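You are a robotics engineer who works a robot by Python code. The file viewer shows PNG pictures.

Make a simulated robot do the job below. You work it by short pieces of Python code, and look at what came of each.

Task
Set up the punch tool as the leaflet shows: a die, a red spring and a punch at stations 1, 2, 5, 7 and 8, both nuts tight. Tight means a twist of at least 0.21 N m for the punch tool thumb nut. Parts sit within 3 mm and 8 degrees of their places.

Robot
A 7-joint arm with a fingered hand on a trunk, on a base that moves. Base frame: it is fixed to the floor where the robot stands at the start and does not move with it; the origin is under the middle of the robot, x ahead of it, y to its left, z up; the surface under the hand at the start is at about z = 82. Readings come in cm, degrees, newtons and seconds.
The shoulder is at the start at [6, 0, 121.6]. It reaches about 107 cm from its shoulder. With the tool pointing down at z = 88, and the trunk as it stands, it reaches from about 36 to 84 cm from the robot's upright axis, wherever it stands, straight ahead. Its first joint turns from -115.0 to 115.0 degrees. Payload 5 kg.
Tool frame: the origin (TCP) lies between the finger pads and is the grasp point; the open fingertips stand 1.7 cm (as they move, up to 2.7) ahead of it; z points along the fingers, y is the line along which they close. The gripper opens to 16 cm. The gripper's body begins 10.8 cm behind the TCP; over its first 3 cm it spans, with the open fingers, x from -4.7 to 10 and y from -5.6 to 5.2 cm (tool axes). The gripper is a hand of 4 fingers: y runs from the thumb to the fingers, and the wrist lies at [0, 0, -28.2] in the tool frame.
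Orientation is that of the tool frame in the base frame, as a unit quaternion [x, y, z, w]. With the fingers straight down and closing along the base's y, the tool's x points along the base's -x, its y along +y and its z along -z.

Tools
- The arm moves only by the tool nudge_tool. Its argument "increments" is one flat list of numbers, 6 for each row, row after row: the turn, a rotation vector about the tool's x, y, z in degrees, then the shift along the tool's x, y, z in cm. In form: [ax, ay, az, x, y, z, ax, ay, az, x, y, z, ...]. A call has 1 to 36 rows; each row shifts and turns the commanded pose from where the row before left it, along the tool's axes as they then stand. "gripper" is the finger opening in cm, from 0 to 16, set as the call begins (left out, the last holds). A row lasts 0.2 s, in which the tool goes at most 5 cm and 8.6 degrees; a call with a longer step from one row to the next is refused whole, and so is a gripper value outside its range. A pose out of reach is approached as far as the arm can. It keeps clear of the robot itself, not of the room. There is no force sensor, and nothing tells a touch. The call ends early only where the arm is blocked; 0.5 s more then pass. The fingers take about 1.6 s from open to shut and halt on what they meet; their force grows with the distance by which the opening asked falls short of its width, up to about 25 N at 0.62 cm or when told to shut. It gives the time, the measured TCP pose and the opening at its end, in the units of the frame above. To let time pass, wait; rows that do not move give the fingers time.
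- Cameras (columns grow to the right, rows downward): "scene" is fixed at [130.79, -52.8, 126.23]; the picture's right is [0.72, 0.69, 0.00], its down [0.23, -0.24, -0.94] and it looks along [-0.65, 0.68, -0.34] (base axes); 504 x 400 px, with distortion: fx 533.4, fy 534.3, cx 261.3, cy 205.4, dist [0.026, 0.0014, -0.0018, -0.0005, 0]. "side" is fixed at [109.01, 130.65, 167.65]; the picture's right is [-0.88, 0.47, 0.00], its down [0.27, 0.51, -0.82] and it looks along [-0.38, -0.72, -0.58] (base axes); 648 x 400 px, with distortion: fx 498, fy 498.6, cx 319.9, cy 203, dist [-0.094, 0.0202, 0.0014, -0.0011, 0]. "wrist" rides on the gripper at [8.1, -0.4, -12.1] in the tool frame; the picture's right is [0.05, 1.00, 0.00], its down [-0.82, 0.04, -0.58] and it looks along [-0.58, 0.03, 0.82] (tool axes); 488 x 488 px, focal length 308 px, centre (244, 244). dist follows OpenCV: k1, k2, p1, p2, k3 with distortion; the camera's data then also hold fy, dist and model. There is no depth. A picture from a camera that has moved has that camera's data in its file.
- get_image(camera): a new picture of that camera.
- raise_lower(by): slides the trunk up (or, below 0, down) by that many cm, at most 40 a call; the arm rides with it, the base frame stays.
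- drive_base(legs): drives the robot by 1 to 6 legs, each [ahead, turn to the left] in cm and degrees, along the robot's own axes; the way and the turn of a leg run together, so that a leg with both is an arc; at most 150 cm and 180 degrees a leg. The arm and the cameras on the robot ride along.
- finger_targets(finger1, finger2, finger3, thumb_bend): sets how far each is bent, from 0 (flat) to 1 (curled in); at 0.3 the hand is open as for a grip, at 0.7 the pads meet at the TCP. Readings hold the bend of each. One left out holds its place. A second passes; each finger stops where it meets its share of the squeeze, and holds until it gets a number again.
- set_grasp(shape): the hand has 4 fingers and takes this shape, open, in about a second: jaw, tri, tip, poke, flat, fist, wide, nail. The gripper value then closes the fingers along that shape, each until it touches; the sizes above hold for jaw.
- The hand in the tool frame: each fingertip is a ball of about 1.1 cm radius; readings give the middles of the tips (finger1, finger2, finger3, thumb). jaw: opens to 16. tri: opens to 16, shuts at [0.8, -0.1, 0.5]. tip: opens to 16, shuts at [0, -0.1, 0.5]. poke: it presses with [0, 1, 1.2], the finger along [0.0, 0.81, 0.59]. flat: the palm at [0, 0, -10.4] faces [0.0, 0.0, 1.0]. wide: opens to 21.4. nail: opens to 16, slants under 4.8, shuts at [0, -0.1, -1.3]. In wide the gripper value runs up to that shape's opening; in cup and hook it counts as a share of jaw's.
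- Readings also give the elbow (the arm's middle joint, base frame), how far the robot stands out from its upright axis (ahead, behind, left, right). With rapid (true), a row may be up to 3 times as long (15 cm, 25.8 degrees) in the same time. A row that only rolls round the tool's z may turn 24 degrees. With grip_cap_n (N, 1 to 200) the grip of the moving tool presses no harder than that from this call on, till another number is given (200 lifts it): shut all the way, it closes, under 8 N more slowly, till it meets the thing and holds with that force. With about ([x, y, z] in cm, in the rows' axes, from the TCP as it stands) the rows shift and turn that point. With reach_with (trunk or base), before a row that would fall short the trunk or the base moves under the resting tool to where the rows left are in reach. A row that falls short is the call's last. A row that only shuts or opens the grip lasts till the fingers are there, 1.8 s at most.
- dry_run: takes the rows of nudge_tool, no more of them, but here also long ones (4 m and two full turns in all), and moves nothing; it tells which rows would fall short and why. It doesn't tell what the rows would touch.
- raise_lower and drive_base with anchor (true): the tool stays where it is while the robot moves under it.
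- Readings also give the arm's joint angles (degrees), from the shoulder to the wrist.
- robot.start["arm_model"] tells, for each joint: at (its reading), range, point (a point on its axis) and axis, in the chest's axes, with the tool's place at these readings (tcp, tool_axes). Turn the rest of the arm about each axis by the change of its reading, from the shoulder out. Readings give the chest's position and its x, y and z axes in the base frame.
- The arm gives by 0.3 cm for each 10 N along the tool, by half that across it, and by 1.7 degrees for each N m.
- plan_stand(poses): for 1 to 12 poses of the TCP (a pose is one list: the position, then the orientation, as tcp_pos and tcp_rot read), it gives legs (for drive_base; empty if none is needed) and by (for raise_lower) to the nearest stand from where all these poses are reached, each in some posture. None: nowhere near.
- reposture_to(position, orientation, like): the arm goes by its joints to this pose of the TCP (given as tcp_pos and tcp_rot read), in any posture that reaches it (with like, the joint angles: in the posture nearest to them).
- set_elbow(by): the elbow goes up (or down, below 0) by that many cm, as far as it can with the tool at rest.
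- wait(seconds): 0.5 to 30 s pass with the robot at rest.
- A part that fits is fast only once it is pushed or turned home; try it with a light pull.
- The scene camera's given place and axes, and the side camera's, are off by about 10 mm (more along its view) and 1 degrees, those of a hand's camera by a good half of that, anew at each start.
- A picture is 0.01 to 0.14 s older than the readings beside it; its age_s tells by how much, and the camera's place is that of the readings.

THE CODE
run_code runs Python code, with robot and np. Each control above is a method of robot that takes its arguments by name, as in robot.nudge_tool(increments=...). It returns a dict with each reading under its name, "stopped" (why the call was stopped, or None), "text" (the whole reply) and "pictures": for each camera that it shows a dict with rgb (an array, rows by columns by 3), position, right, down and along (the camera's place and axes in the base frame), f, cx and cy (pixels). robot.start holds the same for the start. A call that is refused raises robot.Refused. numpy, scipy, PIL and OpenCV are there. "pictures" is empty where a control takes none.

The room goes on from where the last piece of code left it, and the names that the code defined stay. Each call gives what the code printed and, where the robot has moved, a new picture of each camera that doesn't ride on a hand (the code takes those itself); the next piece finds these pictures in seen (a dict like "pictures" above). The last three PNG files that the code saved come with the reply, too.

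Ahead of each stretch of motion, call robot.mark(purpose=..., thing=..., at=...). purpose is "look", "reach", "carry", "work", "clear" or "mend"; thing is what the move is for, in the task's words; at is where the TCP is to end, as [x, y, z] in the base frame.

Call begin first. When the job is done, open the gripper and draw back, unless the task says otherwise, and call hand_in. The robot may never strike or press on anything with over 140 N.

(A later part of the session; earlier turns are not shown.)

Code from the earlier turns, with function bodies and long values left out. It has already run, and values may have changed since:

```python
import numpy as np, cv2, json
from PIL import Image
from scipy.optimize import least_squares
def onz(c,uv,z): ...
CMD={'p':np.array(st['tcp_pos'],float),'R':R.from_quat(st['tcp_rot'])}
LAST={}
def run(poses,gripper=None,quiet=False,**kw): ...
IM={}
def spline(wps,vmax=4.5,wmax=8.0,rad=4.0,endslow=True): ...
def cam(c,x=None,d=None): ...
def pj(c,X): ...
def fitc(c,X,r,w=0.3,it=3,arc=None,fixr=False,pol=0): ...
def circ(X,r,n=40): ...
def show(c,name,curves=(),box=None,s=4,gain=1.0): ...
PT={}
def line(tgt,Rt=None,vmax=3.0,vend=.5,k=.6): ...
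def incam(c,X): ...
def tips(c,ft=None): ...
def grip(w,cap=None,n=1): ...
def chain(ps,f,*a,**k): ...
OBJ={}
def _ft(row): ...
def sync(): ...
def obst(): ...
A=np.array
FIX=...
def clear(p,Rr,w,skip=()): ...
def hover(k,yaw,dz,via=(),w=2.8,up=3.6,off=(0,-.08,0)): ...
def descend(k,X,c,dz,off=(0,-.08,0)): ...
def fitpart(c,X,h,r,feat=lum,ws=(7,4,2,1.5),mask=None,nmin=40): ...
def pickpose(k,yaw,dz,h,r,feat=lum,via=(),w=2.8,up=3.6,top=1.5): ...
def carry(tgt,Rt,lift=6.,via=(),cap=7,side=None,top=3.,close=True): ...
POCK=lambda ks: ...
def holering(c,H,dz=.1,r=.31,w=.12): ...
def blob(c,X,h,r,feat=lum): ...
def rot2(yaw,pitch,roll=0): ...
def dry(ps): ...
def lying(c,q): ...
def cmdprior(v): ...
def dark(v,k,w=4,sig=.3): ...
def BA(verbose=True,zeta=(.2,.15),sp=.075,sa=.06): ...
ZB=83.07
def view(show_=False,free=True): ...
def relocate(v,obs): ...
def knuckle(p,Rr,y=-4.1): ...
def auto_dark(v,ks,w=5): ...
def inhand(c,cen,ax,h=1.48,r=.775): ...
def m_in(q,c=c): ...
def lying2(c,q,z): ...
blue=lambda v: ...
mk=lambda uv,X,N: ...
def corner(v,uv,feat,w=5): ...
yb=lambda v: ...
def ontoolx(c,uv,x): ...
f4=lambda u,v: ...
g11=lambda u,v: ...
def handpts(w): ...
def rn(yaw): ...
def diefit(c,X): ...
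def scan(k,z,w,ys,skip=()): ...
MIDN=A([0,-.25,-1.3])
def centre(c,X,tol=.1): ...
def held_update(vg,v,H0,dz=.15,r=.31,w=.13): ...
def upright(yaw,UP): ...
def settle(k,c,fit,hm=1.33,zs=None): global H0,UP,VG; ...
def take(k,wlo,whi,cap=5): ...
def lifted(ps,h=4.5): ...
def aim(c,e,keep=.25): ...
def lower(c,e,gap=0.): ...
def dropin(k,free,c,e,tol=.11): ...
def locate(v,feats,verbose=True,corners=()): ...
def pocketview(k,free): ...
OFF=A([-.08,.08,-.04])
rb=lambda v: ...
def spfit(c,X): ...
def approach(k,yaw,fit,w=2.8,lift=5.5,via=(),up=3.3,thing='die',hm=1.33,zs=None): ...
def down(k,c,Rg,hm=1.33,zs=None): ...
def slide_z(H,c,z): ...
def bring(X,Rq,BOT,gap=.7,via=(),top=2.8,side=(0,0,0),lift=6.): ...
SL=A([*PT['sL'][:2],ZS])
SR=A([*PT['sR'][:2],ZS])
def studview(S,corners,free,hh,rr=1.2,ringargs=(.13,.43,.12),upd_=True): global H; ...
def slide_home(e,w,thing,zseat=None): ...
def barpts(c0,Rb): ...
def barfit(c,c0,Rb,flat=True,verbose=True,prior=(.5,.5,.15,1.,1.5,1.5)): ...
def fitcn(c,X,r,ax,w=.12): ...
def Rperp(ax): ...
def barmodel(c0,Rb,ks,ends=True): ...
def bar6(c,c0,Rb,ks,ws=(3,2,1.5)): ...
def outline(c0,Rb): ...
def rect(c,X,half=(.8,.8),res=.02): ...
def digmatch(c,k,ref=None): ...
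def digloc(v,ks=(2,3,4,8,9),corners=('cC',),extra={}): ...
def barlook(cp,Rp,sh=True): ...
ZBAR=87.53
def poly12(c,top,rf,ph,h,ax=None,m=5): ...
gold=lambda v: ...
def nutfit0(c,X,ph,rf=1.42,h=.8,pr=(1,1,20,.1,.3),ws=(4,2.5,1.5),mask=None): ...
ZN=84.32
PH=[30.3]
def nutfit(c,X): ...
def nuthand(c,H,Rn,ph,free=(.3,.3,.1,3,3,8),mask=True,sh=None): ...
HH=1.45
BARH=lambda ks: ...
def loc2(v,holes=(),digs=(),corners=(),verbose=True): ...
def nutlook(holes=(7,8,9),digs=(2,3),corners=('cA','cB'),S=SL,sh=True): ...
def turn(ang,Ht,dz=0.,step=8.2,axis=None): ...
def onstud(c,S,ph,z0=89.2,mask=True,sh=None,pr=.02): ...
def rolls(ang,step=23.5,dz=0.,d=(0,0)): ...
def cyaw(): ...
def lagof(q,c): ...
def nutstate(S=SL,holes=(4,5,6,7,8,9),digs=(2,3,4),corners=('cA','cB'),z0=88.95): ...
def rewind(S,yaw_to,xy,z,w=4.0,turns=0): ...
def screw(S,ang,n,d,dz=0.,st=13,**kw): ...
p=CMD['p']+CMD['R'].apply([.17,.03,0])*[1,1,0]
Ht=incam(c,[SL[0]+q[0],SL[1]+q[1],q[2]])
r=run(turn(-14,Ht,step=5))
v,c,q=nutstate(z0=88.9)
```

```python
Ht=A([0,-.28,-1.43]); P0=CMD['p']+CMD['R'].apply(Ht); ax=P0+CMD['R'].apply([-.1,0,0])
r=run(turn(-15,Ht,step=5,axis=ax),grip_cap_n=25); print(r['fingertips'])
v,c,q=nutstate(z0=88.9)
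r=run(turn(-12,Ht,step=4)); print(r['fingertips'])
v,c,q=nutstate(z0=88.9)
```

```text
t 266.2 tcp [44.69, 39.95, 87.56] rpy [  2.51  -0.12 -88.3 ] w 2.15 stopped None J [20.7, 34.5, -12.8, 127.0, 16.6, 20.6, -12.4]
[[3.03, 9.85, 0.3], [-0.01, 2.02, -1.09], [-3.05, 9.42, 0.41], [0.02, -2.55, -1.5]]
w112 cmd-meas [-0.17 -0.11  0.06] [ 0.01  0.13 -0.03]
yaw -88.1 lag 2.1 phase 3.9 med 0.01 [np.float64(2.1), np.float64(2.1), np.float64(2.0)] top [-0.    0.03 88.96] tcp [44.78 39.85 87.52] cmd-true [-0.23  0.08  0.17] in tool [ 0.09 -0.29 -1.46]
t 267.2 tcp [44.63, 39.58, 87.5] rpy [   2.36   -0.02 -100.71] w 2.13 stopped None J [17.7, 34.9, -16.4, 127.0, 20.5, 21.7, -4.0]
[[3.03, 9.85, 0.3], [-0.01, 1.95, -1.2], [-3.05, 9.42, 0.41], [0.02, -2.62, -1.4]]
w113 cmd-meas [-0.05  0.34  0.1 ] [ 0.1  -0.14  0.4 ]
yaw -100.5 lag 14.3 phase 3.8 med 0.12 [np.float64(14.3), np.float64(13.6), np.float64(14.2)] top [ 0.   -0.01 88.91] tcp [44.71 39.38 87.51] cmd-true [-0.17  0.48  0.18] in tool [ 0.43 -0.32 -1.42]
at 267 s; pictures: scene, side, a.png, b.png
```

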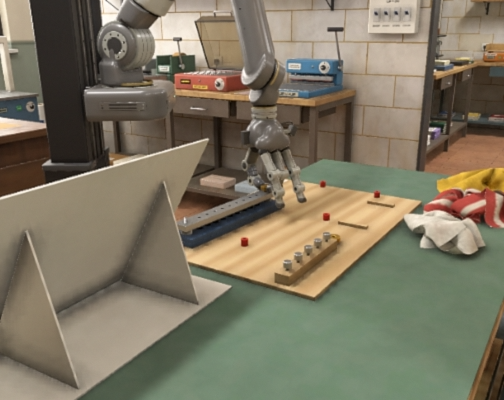

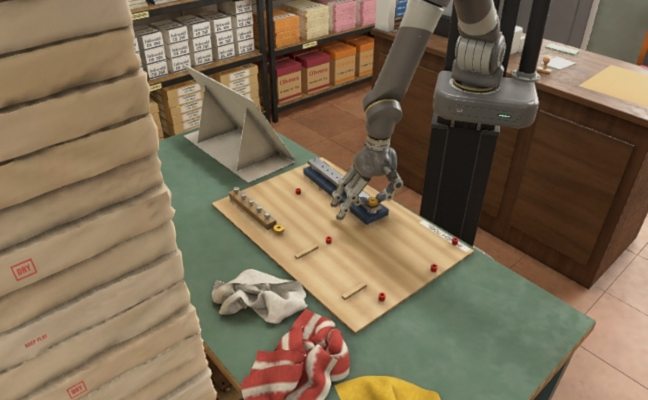

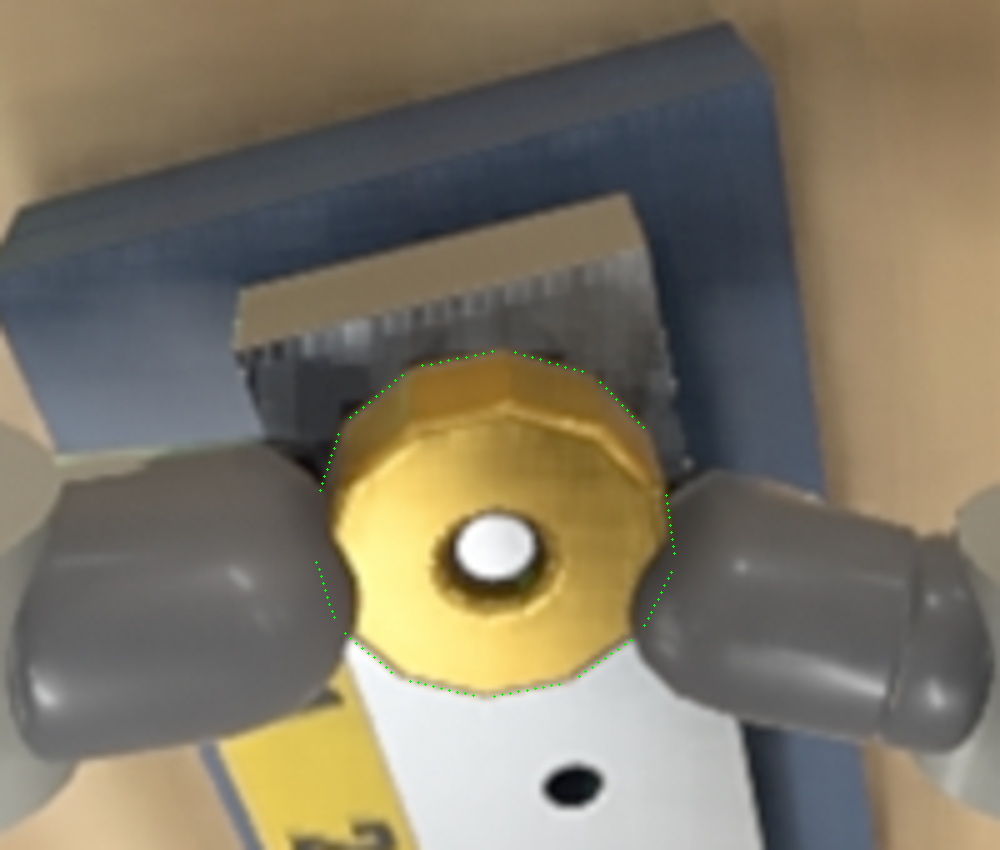

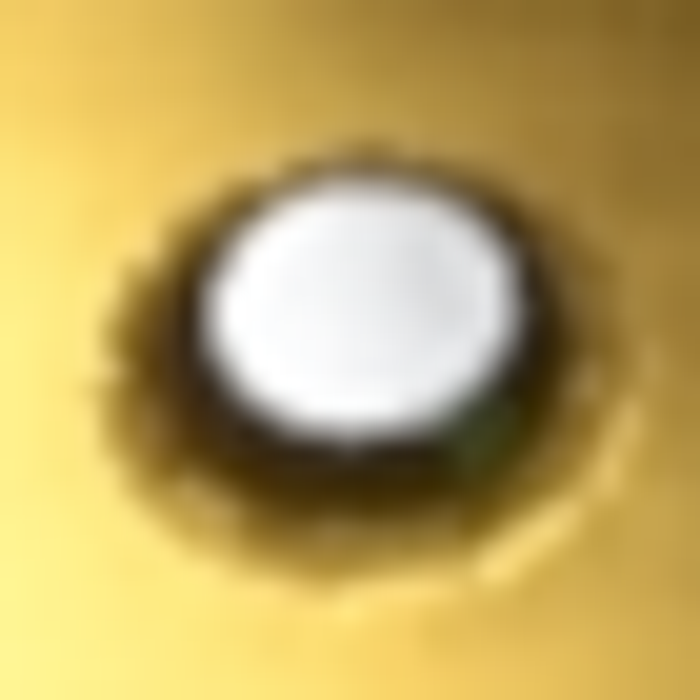

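```python
robot.mark(purpose='clear',thing='thumb nut',at=[float(x) for x in CMD['p']])
r=grip(4.0); print(r['fingertips'])
v,c,q=nutstate(z0=88.9)
def yawvis(v):
    c=cam(v); obs={}
    for i in range(1,10):
        k='kb%d'%i; uv=pj(c,PT[k])[0]
        if not(14<uv[0]<474 and 14<uv[1]<474): continue
        Y,rr,md,inl=fitc(c,PT[k],.325,.2,pol=1)
        if inl>.65 and abs(rr-.325)<.05: obs[k]=pj(c,Y)[0]
    for k in ('cA','cB','cC','cD'):
        uv=pj(c,PT[k])[0]
        if 10<uv[0]<478 and 10<uv[1]<478:
            u2=corner(v,uv,yb,6)
            if np.linalg.norm(u2-uv)<2: obs[k]=u2
    X=A([PT[k] for k in obs]); U=A([obs[k] for k in obs])
    s=least_squares(lambda d:np.r_[(pj(cam(v,d=d),X)-U).ravel()/.3,d/A([.12,.12,.12,.1,.1,.3])],np.zeros(6),loss='soft_l1'); cc=cam(v,d=s.x)
    pc,Rc=IM[v]['cmd']; print(v,list(obs),'cmd-true',pc-cc['tp'],(Rc*cc['tR'].inv()).as_rotvec(degrees=True))
for k in range(108,115): yawvis('w%d'%k)
```

```text
t 268.8 tcp [44.71, 39.74, 87.68] rpy [   2.54   -0.17 -100.55] w 4.07 stopped None J [17.4, 34.9, -16.5, 126.9, 20.3, 21.9, -3.9]
[[2.97, 12.28, -1.3], [-0.02, 3.12, -1.13], [-2.99, 12.39, -1.49], [-0.05, -3.33, -1.35]]
w114 cmd-meas [-0.23  0.18 -0.03] [0.15 0.02 0.31]
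yaw -100.4 lag 14.9 phase 4.5 med 0.12 [np.float64(14.9), np.float64(14.3), np.float64(14.9)] top [-0.01 -0.02 88.92] tcp [44.74 39.55 87.57] cmd-true [-0.2   0.31  0.12] in tool [ 0.25 -0.33 -1.36]
w108 ['kb2', 'kb6', 'kb7', 'kb8', 'kb9', 'cA', 'cB'] cmd-true [-0.25  0.1   0.13] [0.3  0.01 0.19]
w109 ['kb3', 'kb6', 'kb7', 'kb8', 'cA', 'cB'] cmd-true [-0.2  -0.02  0.02] [-0.13 -0.05  0.22]
w110 ['kb3', 'kb4', 'kb5', 'kb6', 'kb7', 'kb8', 'kb9', 'cA', 'cB'] cmd-true [-0.29  0.19  0.22] [ 0.12  0.09 -0.54]
w111 ['kb2', 'kb3', 'kb4', 'kb5', 'kb6', 'kb7', 'kb8', 'kb9', 'cA', 'cB', 'cC'] cmd-true [-0.23  0.    0.22] [ 0.13 -0.09  0.07]
w112 ['kb1', 'kb2', 'kb3', 'kb4', 'kb5', 'kb6', 'kb7', 'kb8', 'kb9', 'cA', 'cB', 'cC'] cmd-true [-0.24  0.08  0.19] [ 0.07  0.02 -0.05]
w113 ['kb2', 'kb3', 'kb4', 'kb5', 'kb6', 'kb7', 'kb8', 'kb9', 'cA', 'cB', 'cC'] cmd-true [-0.18  0.48  0.21] [ 0.17 -0.21  0.23]
w114 ['kb2', 'kb3', 'kb4', 'kb5', 'kb6', 'kb7', 'kb8', 'kb9', 'cA', 'cB', 'cC'] cmd-true [-0.21  0.31  0.15] [ 0.22 -0.18  0.23]
at 269 s; pictures: scene, side, a.png, b.png
```

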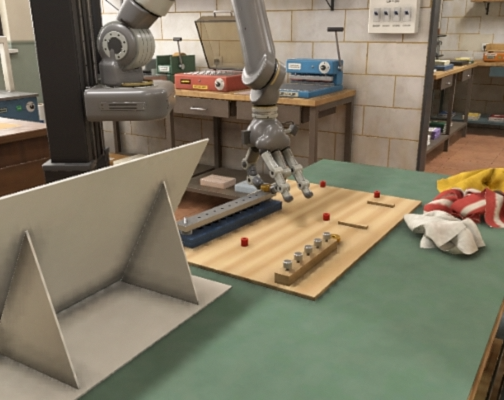

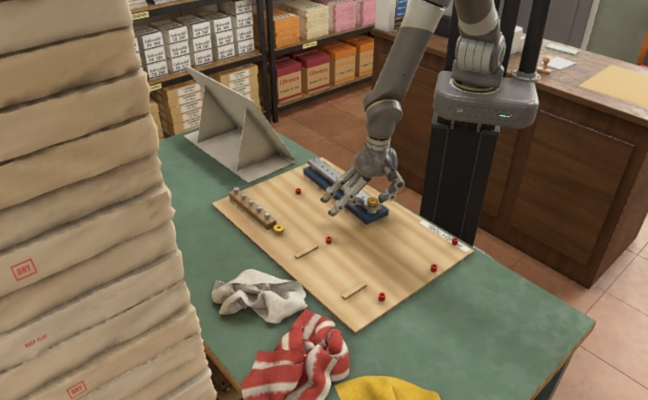

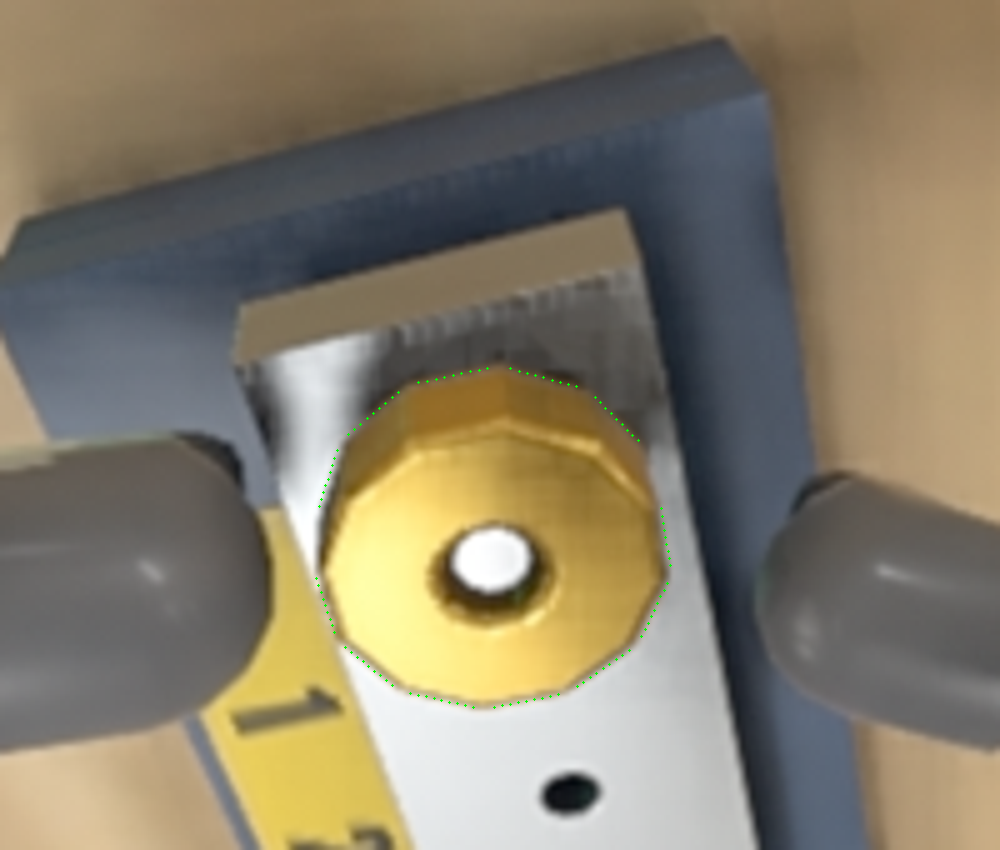

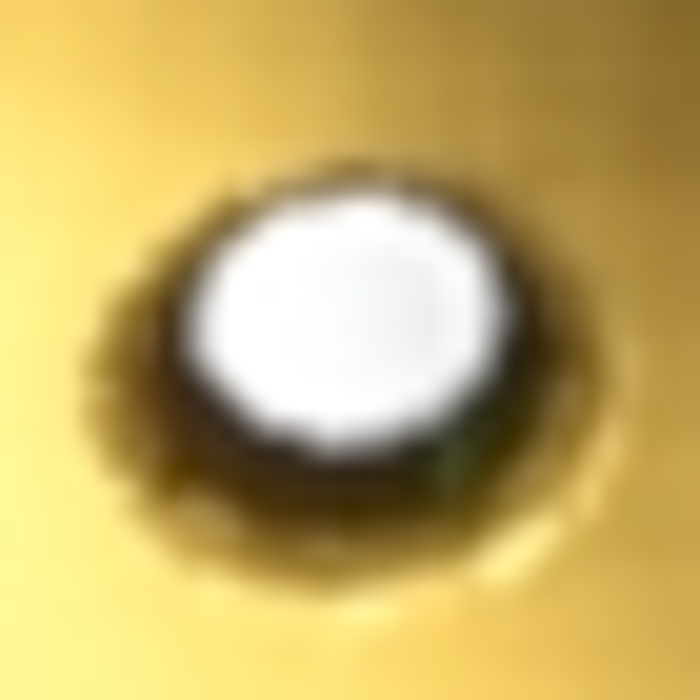

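```python
FIX['sL']=(SL[:2].copy(),SL[:2].copy(),1.5,88.97)
for vv in ('w78','w107','w108'):
    cc=cam(vv); u=pj(cc,OBJ['n2'])[0]
    if not(15<u[0]<470 and 15<u[1]<470): continue
    for ph in (0,10,20):
        q,i,cv=nutfit0(cc,A([*OBJ['n2'][:2],ZN]),ph,1.44,.82,pr=(1,1,20,.02,.03),ws=(5,3,1.5)); print(vv,q,i['med'],i['n'])
scan('n2',ZB,4.0,range(-95,-35,5))
# leaflet edge check against the last pictures
E=A([47.6,-1,82])+np.linspace(0,1,30)[:,None]*A([14.8,3,27])
show(cam('w65'),'a.png',[E],None,2,1.2)
```

```text
w78 [70.05 33.59  1.99  1.45  0.84] 0.23 58
w78 [70.05 33.6   7.59  1.45  0.84] 0.23 58
w78 [70.05 33.59 22.52  1.45  0.86] 0.27 58
w107 [69.78 33.48 -1.65  1.38  0.93] 0.29 57
w107 [69.75 33.49  5.82  1.41  0.85] 0.22 53
w107 [69.85 33.47 25.58  1.33  1.09] 0.29 59
w108 [69.87 33.46 -0.2   1.35  1.08] 0.27 55
w108 [69.88 33.48  9.09  1.34  1.11] 0.25 53
w108 [69.95 33.44 24.45  1.3   1.17] 0.19 56
n2 [(-95, 0.5, 'rack'), (-90, 0.7, 'rack'), (-85, 1.0, 'rack'), (-80, 1.2, 'rack'), (-75, 1.4, 'rack'), (-70, 1.7, 'rack'), (-65, 1.7, 'rack'), (-60, 1.5, 'rack'), (-55, 1.3, 'rack'), (-50, 1.1, 'rack'), (-45, 0.8, 'rack'), (-40, 0.6, 'rack')]
at 269 s; pictures: a.png
```

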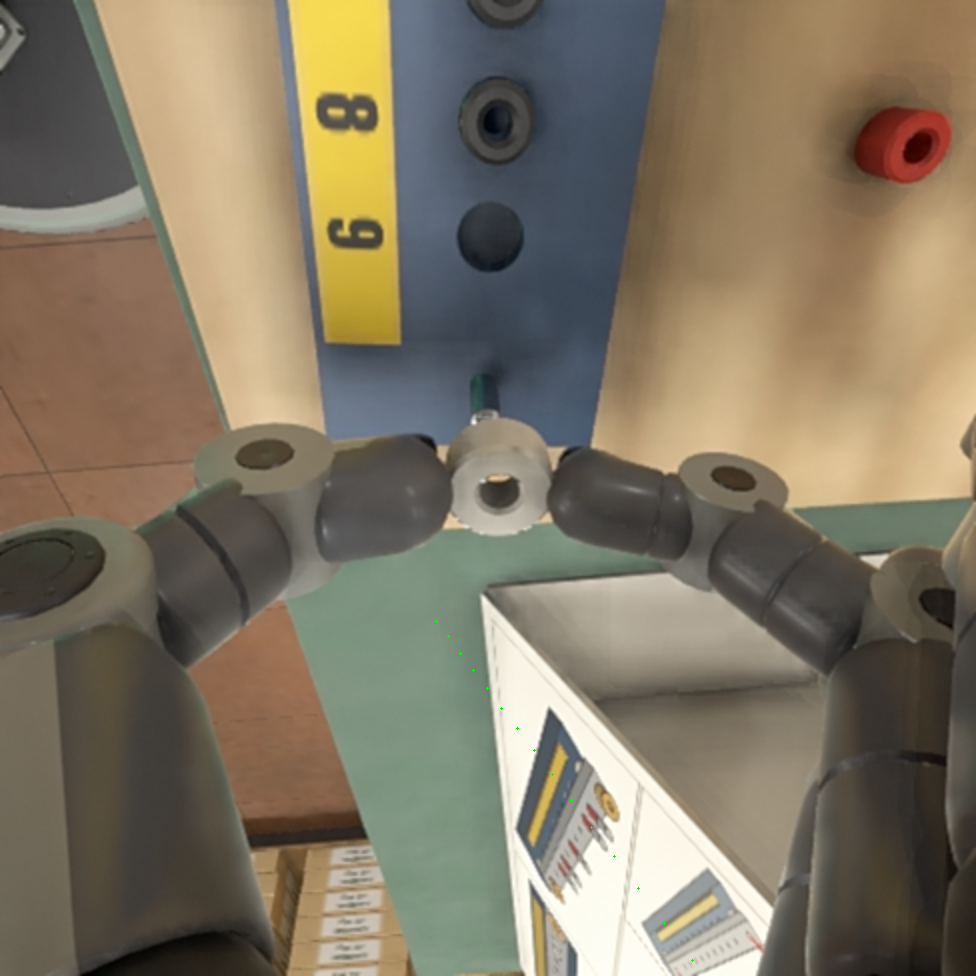

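```python
L_={'w65':[(483,595),(640,768),(775,915)],'w73':[(500,840),(570,910),(635,975)],'w46':[(525,843),(552,908),(580,975)]}
B0=onz(cam('w65'),A((483,595))/2-.25,82.1); print(B0)
def res(q):
    P=A([q[0],q[1],82.1]); D=A([q[2],q[3],1.]); out=list((P-B0)[:2]/.2)
    for vv,us in L_.items():
        cc=cam(vv); a,b=pj(cc,[P,P+8*D]); n=(b-a)/np.linalg.norm(b-a); n=A([n[1],-n[0]])
        out+=[(A(u)/2-.25-a)@n for u in us]
    return np.r_[out,(q[3]-.2*q[2])/.03]
s=least_squares(res,[B0[0],B0[1],.5,.1]); print(s.x,np.round(s.fun,1))
for z in (86,87,88,90,93,96,100,105): 
    P=A([s.x[0]+s.x[2]*(z-82.1),s.x[1]+s.x[3]*(z-82.1)]); d=P-SR[:2]; print(z,P,np.linalg.norm(d).round(1),np.degrees(np.arctan2(d[1],d[0])).round())
```

```text
[49.41  0.92 82.1 ]
[49.47  0.89  0.58  0.1 ] [ 0.3 -0.1 -0.3 -1.  -1.  -0.7  2.7  5.9  5.7 -1.4 -8.5 -0.4]
86 [51.73  1.3 ] 11.6 -69.0
87 [52.32  1.4 ] 11.7 -66.0
88 [52.9  1.5] 11.9 -63.0
90 [54.06  1.71] 12.3 -58.0
93 [55.8   2.02] 13.0 -51.0
96 [57.54  2.33] 14.0 -44.0
100 [59.87  2.75] 15.5 -37.0
105 [62.77  3.27] 17.6 -30.0
at 269 s; pictures: none, as the robot has not moved
```

```python
FIX['leaf']=(A([52.3,1.4]),A([55,-20.]),.3,92.)
OBJ['n2']=A([69.85,33.5,ZN])
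Rg=rn(-66); t=A([*OBJ['n2'][:2],ZB+1.2+3.3])-Rg.apply(MIDN)+OFF; p=CMD['p']
robot.mark(purpose='reach',thing='thumb nut',at=[float(x) for x in t-[0,0,3.3]])
ps=[(p+[0,0,z],CMD['R']) for z in (.8,2.0)]
ps=chain(ps,spline,[(p+[0,0,4.0],CMD['R']),(t+[0,0,3.5],Rg),(t,Rg)],rad=3)
print([clear(q,r_,4.,['n2']) for q,r_ in ps])
r=run(ps+ps[-1:])
v=view(); c=cam(v)
fs=[nutfit0(c,OBJ['n2'],ph,1.45,.82,pr=(1,1,20,.02,.03),ws=(6,4,2.5,1.5)) for ph in (0,10,20)]
for q,i,cv in fs: print(q,i['med'],i['n'])
q,i,cv=min(fs,key=lambda t:t[1]['med']); u=pj(c,[*q[:2],ZN])[0]
show(c,'a.png',[cv],None,2,1.3); show(c,'b.png',[cv],(u[0]-45,u[1]-45,u[0]+45,u[1]+45),10,1.2)
```

```text
[(0.4, 'sL'), (1.3, 'sL'), (2.5, 'sL'), (2.6, 'sL'), (3.9, 'sL'), (5.5, 'rack'), (4.9, 'rack'), (5.8, 'cl1'), (4.0, 'cl1'), (3.0, 'cl1'), (2.6, 'rack')]
t 271.4 tcp [70.14, 33.51, 86.15] rpy [  2.32   0.01 -66.24] w 4.08 stopped None J [37.1, 58.5, -10.6, 76.0, 0.6, 51.9, -43.5]
w115 cmd-meas [-0.21  0.24  0.07] [-0.18 -0.05  0.36]
[69.76 33.46  7.6   1.44  0.81] 0.33 57
[69.76 33.46  7.5   1.43  0.82] 0.28 57
[69.76 33.45  6.37  1.44  0.83] 0.36 58
at 271 s; pictures: scene, side, a.png, b.png
```

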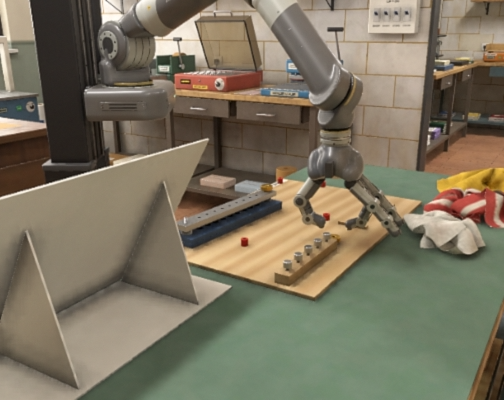

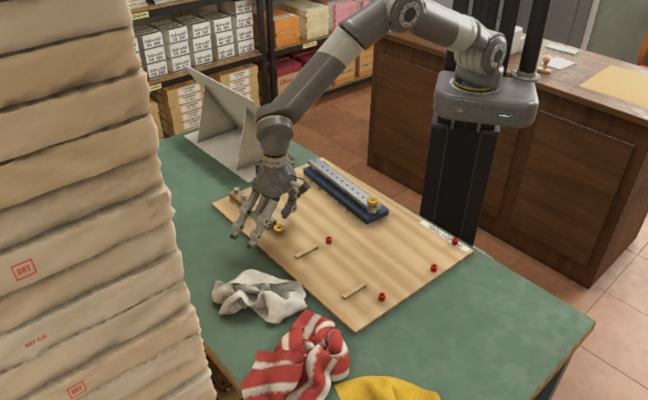

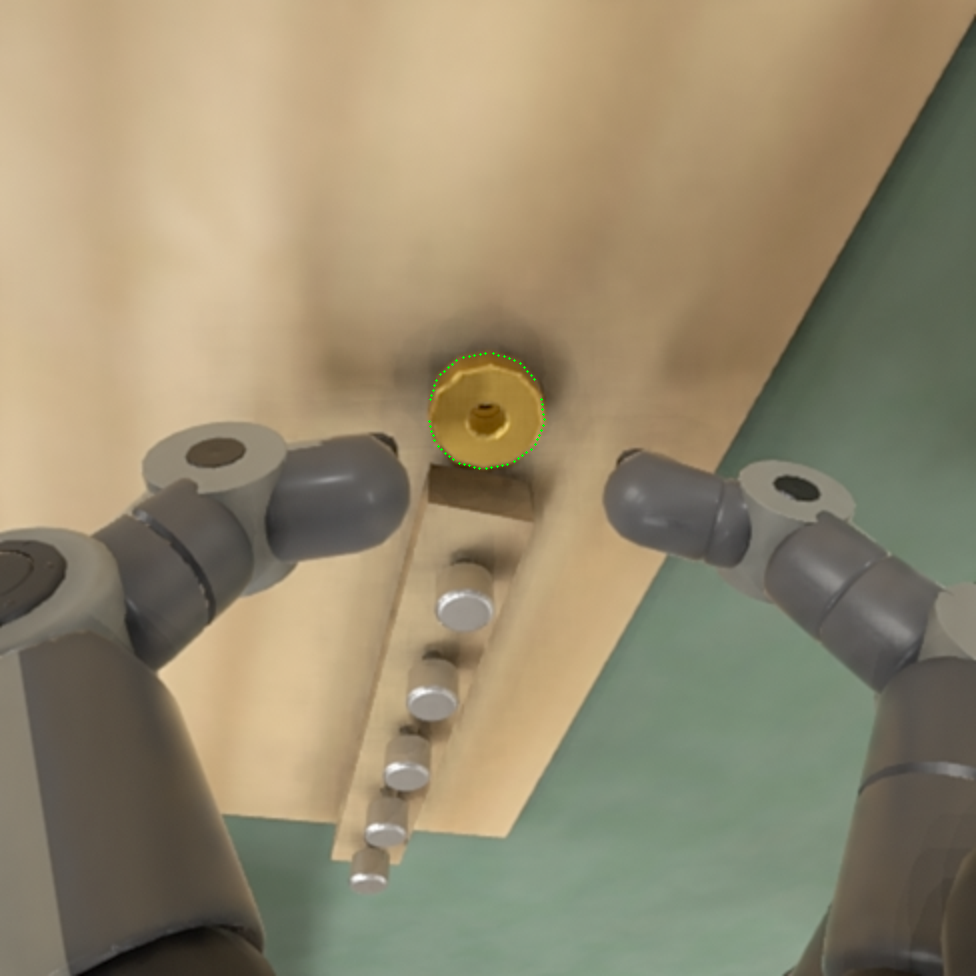

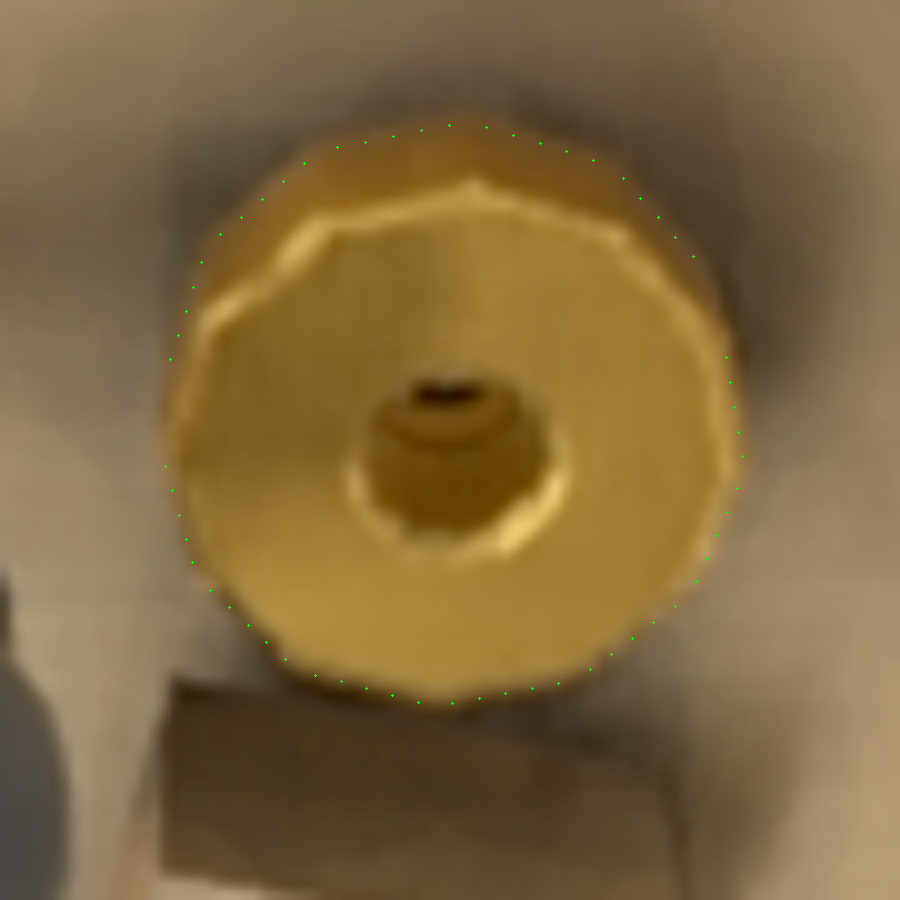

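```python
PH[0]=8.; OBJ['n2'],cv=nutfit(c,A([69.76,33.46,ZN]))
K1=onz(c,A((428,503))/2-.25,85.0);K2=onz(c,A((531,521))/2-.25,85.0);K3=onz(c,A((334,860))/2-.25,85.0); print(K1,K2,K3,onz(c,A((429,463))/2-.25,82.9),onz(c,A((530,483))/2-.25,82.9))
for yw in (-52,-82):
    Rg=rn(yw); want=A([*OBJ['n2'][:2],ZB+1.2])-Rg.apply(MIDN)
    for w in (4.0,2.5):
        Hh=handpts(w); X=want+Rg.apply(Hh[:,:3]); u=(K3-K1)[:2]; u/=np.linalg.norm(u); n=A([-u[1],u[0]]); a=(X[:,:2]-K1[:2])@u; b=(X[:,:2]-K1[:2])@n; W=(K2-K1)[:2]@n
        d=np.sqrt(np.maximum(-a,0)**2+np.maximum(np.maximum(-b,b-W),0)**2+np.maximum(X[:,2]-85.05,0)**2)-Hh[:,3]; print(yw,w,round(W,2),d.min().round(2),clear(want,Rg,w,['n2','rack']))
```

```text
nut [69.76 33.45  7.32  1.43  0.83] 0.31 58
[69.27 30.91 85.  ] [72.05 31.51 85.  ] [73.29 11.42 85.  ] [69.29 30.81 82.9 ] [72.32 31.42 82.9 ]
-52 4.0 2.84 0.82 (2.6, 'cl1')
-52 2.5 2.84 0.48 (2.4, 'p1')
-82 4.0 2.84 1.33 (2.9, 'p1')
-82 2.5 2.84 1.14 (2.6, 'p1')
at 271 s; pictures: none, as the robot has not moved
```

```python
Rg=rn(-82); hm=1.2
want=A([*OBJ['n2'][:2],ZB+hm])-Rg.apply(MIDN)
r=run(line(aim(c,c['tp']-want,.5),Rg,vmax=1.1,vend=.35))
v=view(); c=cam(v); X,cv=nutfit(c,OBJ['n2']); print('tcp',c['tp'],'in tool',incam(c,X),LAST['fingertips'])
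if centre(c,X,.13): v=view(); c=cam(v); X,cv=nutfit(c,X); print('tcp',c['tp'],'in tool',incam(c,X))
show(c,'a.png',[cv]+tips(c),(170,170,330,310),6,1.4)
```

```text
t 272.6 tcp [70.06, 33.56, 82.84] rpy [  2.42  -0.17 -81.98] w 4.09 stopped None J [34.6, 62.3, -14.2, 75.1, 5.7, 49.5, -29.2]
w116 cmd-meas [-0.2   0.31 -0.05] [ 0.21 -0.06  0.02]
nut [69.75 33.41  7.26  1.44  0.81] 0.23 53
tcp [70.08 33.45 82.99] in tool [-0.   -0.28 -1.35] [[2.97, 12.37, -1.55], [-0.02, 3.12, -1.13], [-2.99, 12.39, -1.49], [-0.05, -3.33, -1.35]]
at 273 s; pictures: scene, side, a.png
```

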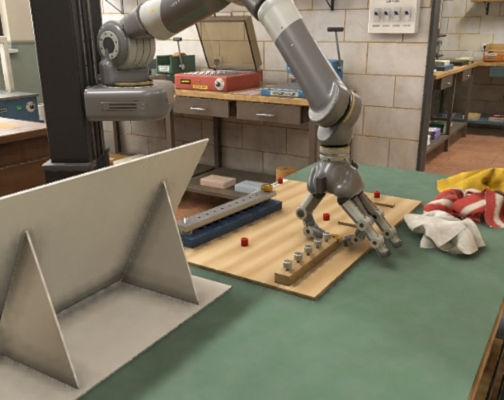

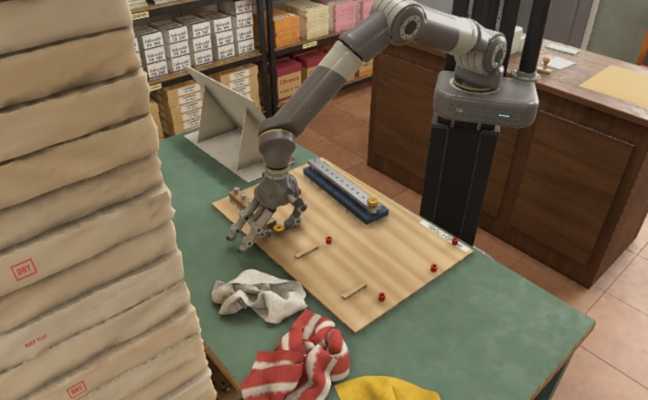

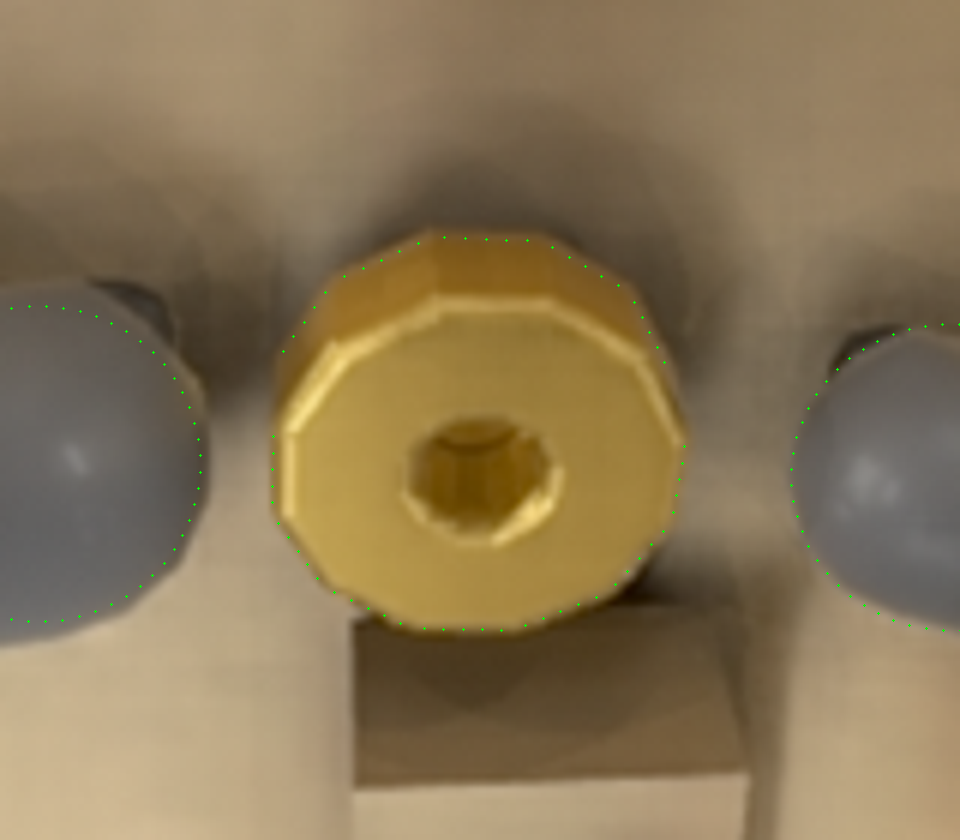

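```python
VG=v; H0=incam(c,X); UP=c['tR'].inv().apply([0,0,1]); RN0=c['tR'].inv(); PH0=PH[0]
take('n2',2.2,2.9,cap=6)
H=H0+[-.02,.01,.04]; BOT=H-HH*UP
Rq=upright(-43,UP)
robot.mark(purpose='carry',thing='thumb nut',at=[float(x) for x in SR-Rq.apply(BOT)])
r=bring(SR,Rq,BOT,gap=.5,top=2.0,lift=8.0)
print(r["joints allow a turn about the tool's z of"],r['fingertips'])
v=view(); c=loc2(v,(1,2,3,4),(7,8,9),('cC','cD'))
H1,RN1,(a,b)=nuthand(c,H,RN0,PH0,free=(.3,.3,.1,2,2,8))
print(H1,holering(cam(VG),H0,0,.46,.15),holering(c,H0,0,.46,.15))
e=c['tp']+c['tR'].apply(BOT)-SR; print('foot',e,c['tp'],CMD['p']-c['tp'])
i1=show(c,None,[circ([*SR[:2],ZBAR],.4,30)],(200,195,300,290),7,1.4); i0=show(cam(VG),None,[],(200,195,300,290),7,1.4)
Image.fromarray(np.hstack([i0,i1])).save('a.png'); show(c,'b.png',[],None,2,1.3)
```

```text
t 273.9 tcp [70.02, 33.55, 82.81] rpy [  2.36   0.08 -82.05] w 2.63 stopped None J [34.7, 62.2, -14.0, 75.1, 5.9, 49.4, -29.3]
[[3.02, 12.07, -1.1], [0.05, 2.08, -1.32], [-2.91, 12.03, -1.22], [-0.05, -2.79, -1.44]] [0.05, 0.7, 0.05, 0.52]
t 276.7 tcp [47.57, 12.52, 89.29] rpy [  2.51  -0.12 -43.07] w 2.43 stopped None J [66.7, 35.8, -2.8, 117.2, 1.1, 30.5, -85.0]
[330.0, -130.0] [[3.04, 9.54, 0.4], [0.0, 2.06, -1.22], [-3.04, 9.48, 0.4], [-0.03, -2.67, -1.4]]
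w117 cmd-meas [-0.05 -0.18 -0.08] [-0.19 -0.04  0.16]
loc ['kb1', 'kb2', 'kb3', 'g8', 'g9', 'cC', 'cD'] [-0.01 -0.07 -0.04] [ 0.6 -0.4  0.4 -0.2  0.2  0.1 -1.1  0.2 -1.1  0.3  0.2  0.3 -3.  -0.5]
nut in hand [-0.05  0.01 -0.01 -0.56 -0.66 -0.3 ] 0.05 30 tilt [-0.83 -0.12]
[-0.07 -0.25 -1.32] (array([-0.01, -0.26, -1.35]), np.float64(0.501), 0.78) (array([-0.11, -0.23, -1.35]), np.float64(0.488), 0.89)
foot [-0.03  0.19  0.5 ] [47.68 12.53 89.41] [-0.05 -0.11 -0.04]
at 277 s; pictures: scene, side, a.png, b.png
```

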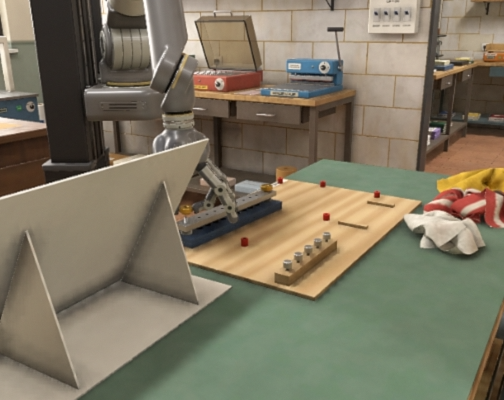

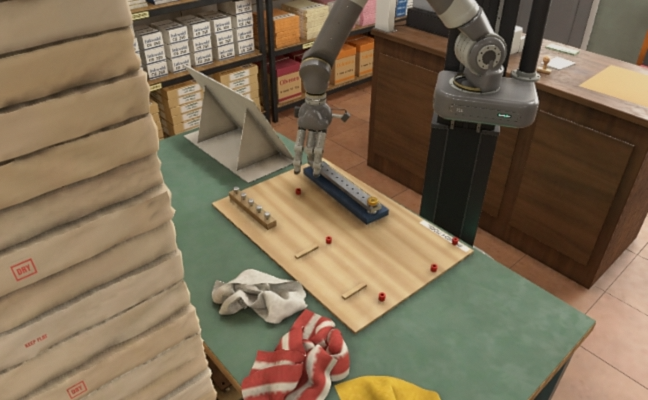

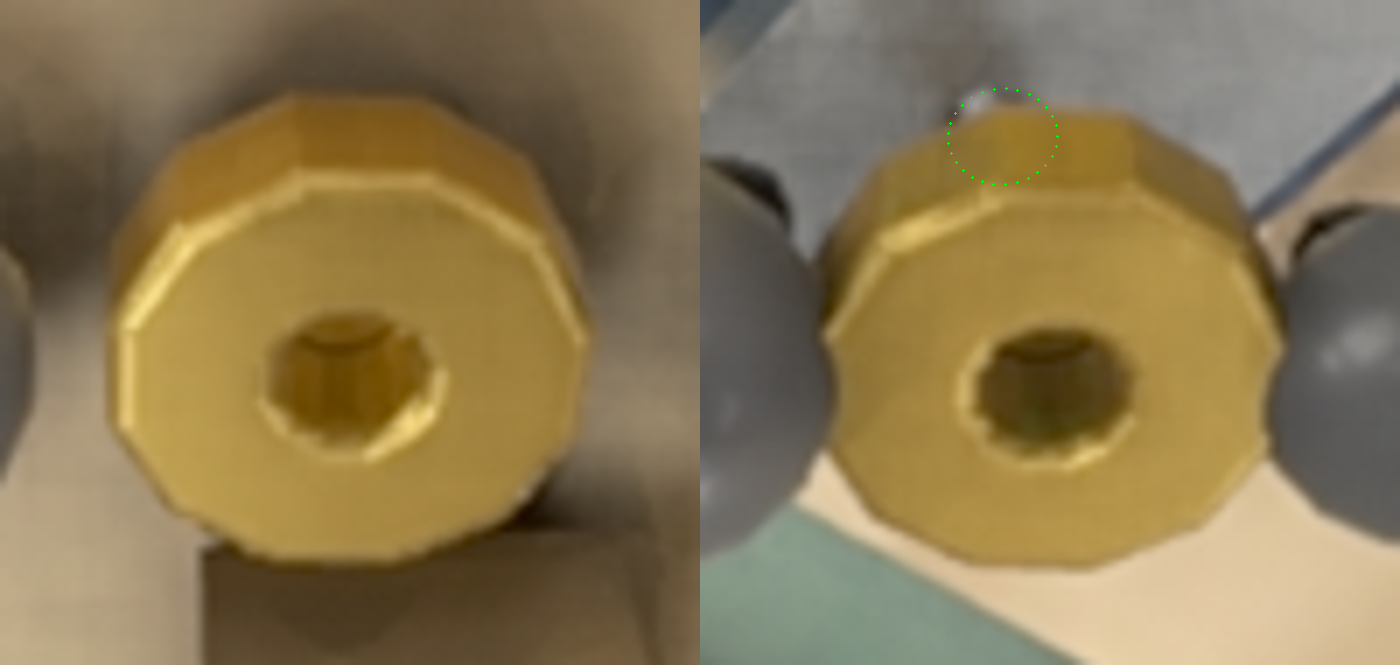

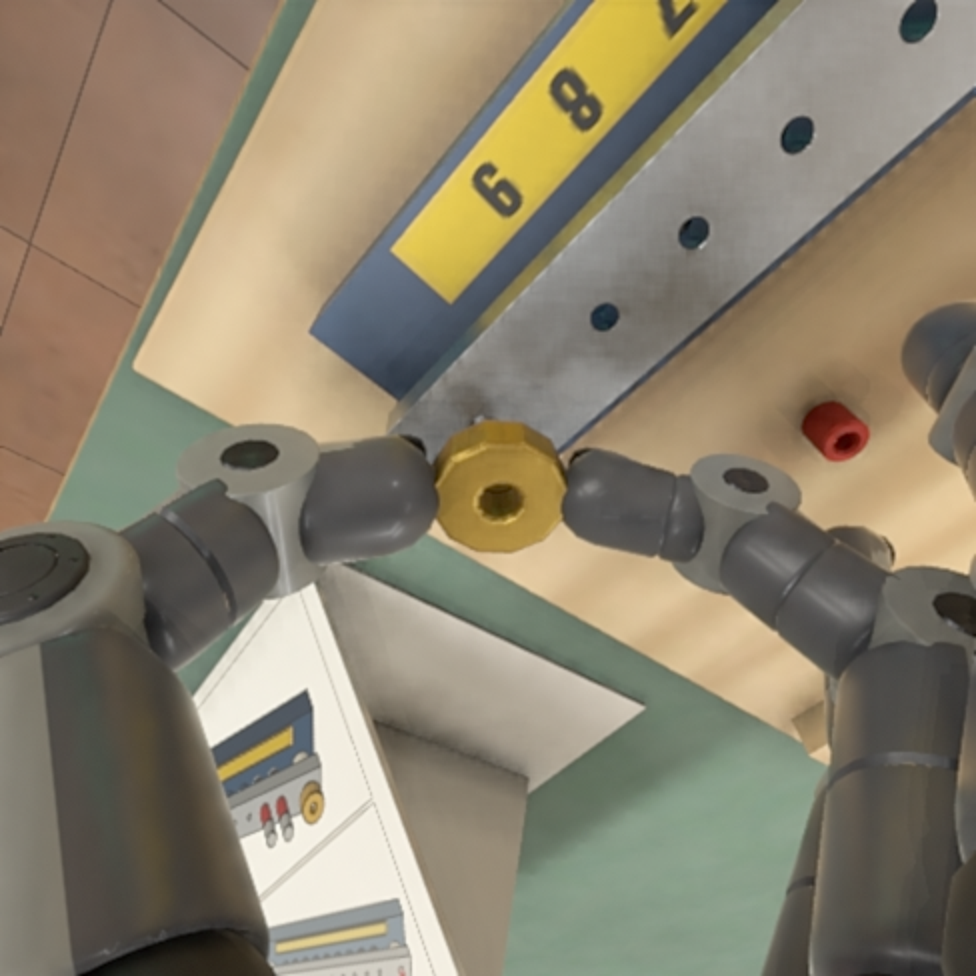

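```python
H=H1; BOT=H-HH*UP
p=CMD['p']+[-.04,-.15,0]
r=run([(p-[0,0,z],CMD['R']) for z in (.25,.45,.55)])
RS=dict(holes=(1,2,3,4,5),digs=(7,8,9),corners=('cC',))
v,c=nutlook(S=SR,**RS); e=c['tp']+c['tR'].apply(BOT)-SR; print('foot',e)
```

```text
t 277.6 tcp [47.56, 12.24, 88.64] rpy [  2.51  -0.12 -43.18] w 2.43 stopped None J [67.2, 36.6, -2.7, 117.0, 1.3, 29.7, -85.1]
w118 cmd-meas [-0.06  0.03  0.09] [-0.05 -0.04  0.26]
loc ['kb1', 'kb2', 'kb3', 'g8', 'g9', 'cC'] [-0.05 -0.02  0.06] [ 0.4 -0.5  0.2 -0.2  0.1  0.1 -1.2  0.1 -1.3  0.3  0.1  0.1]
tcp [47.61 12.22 88.79] cmd-true [-0.01  0.05  0.04] hole in tool [-0.1  -0.23 -1.32] 0.491 0.85 top-S [-0.03 -0.15  1.34] [[3.04, 9.54, 0.4], [0.0, 2.06, -1.22], [-3.04, 9.48, 0.4], [-0.03, -2.67, -1.4]] 2.43
foot [-0.06 -0.15 -0.11]
at 278 s; pictures: scene, side, a.png
```

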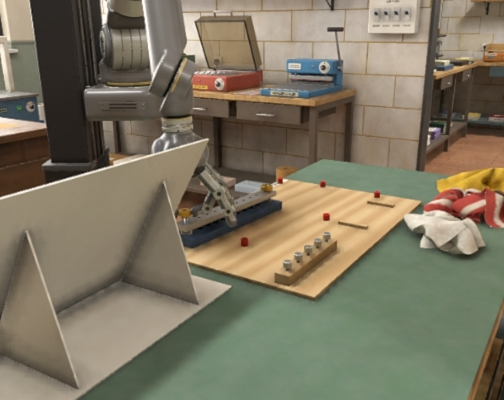

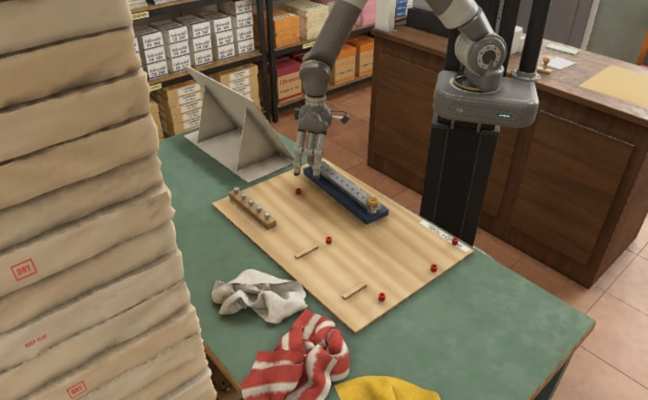

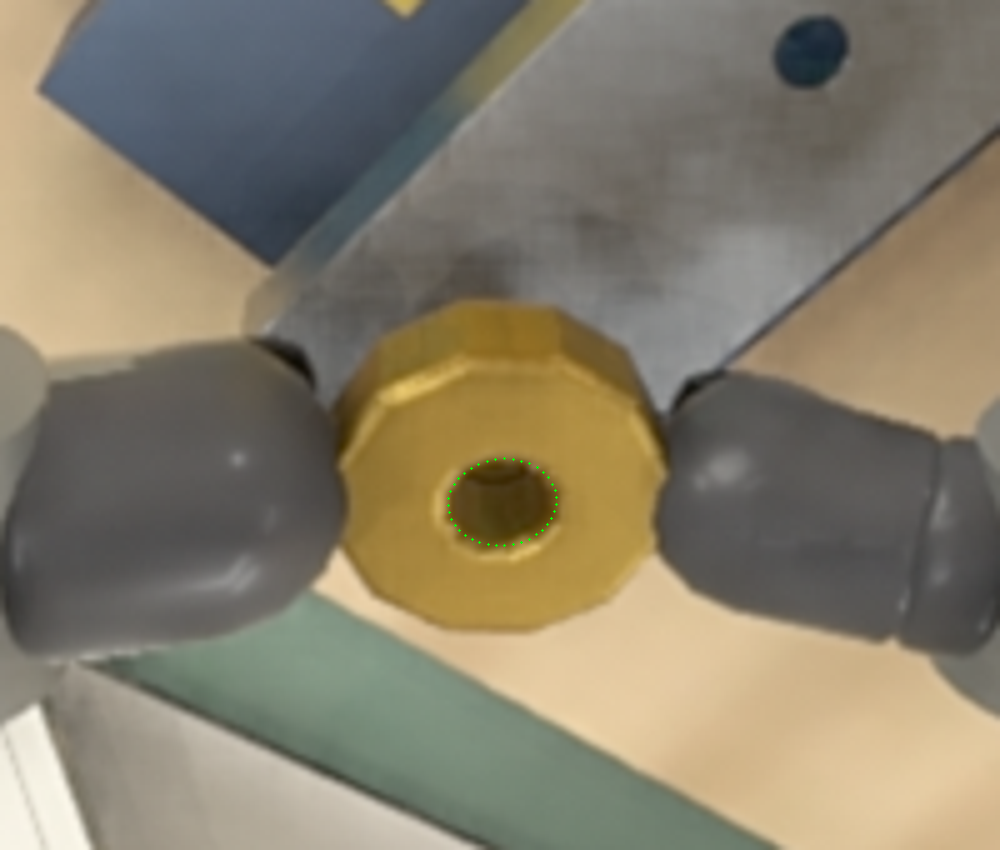

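```python
p=CMD['p']+[.03,.13,0]
r=run([(p-[0,0,z],CMD['R']) for z in (.03,.2,.42,.62,.8)])
v,c=nutlook(S=SR,**RS)
```

```text
t 279.0 tcp [47.51, 12.38, 87.99] rpy [  2.51  -0.12 -43.18] w 2.44 stopped None J [67.2, 37.7, -2.5, 116.8, 1.6, 28.8, -84.9]
w119 cmd-meas [-0.1   0.08 -0.09] [-0.09  0.03  0.15]
loc ['kb1', 'kb2', 'kb3', 'g8', 'g9', 'cC'] [-0.04  0.01 -0.11] [-0.  -1.   0.1 -0.7  0.3 -0.2 -0.4  0.6 -0.7  0.7  0.5  0.3]
tcp [47.69 12.33 88.  ] cmd-true [-0.06  0.07  0.02] hole in tool [-0.17 -0.19 -1.32] 0.493 0.97 top-S [ 0.13 -0.05  0.55] [[3.04, 9.54, 0.4], [0.0, 2.06, -1.22], [-3.04, 9.48, 0.4], [0.05, -2.69, -1.5]] 2.44
at 279 s; pictures: scene, side, a.png
```

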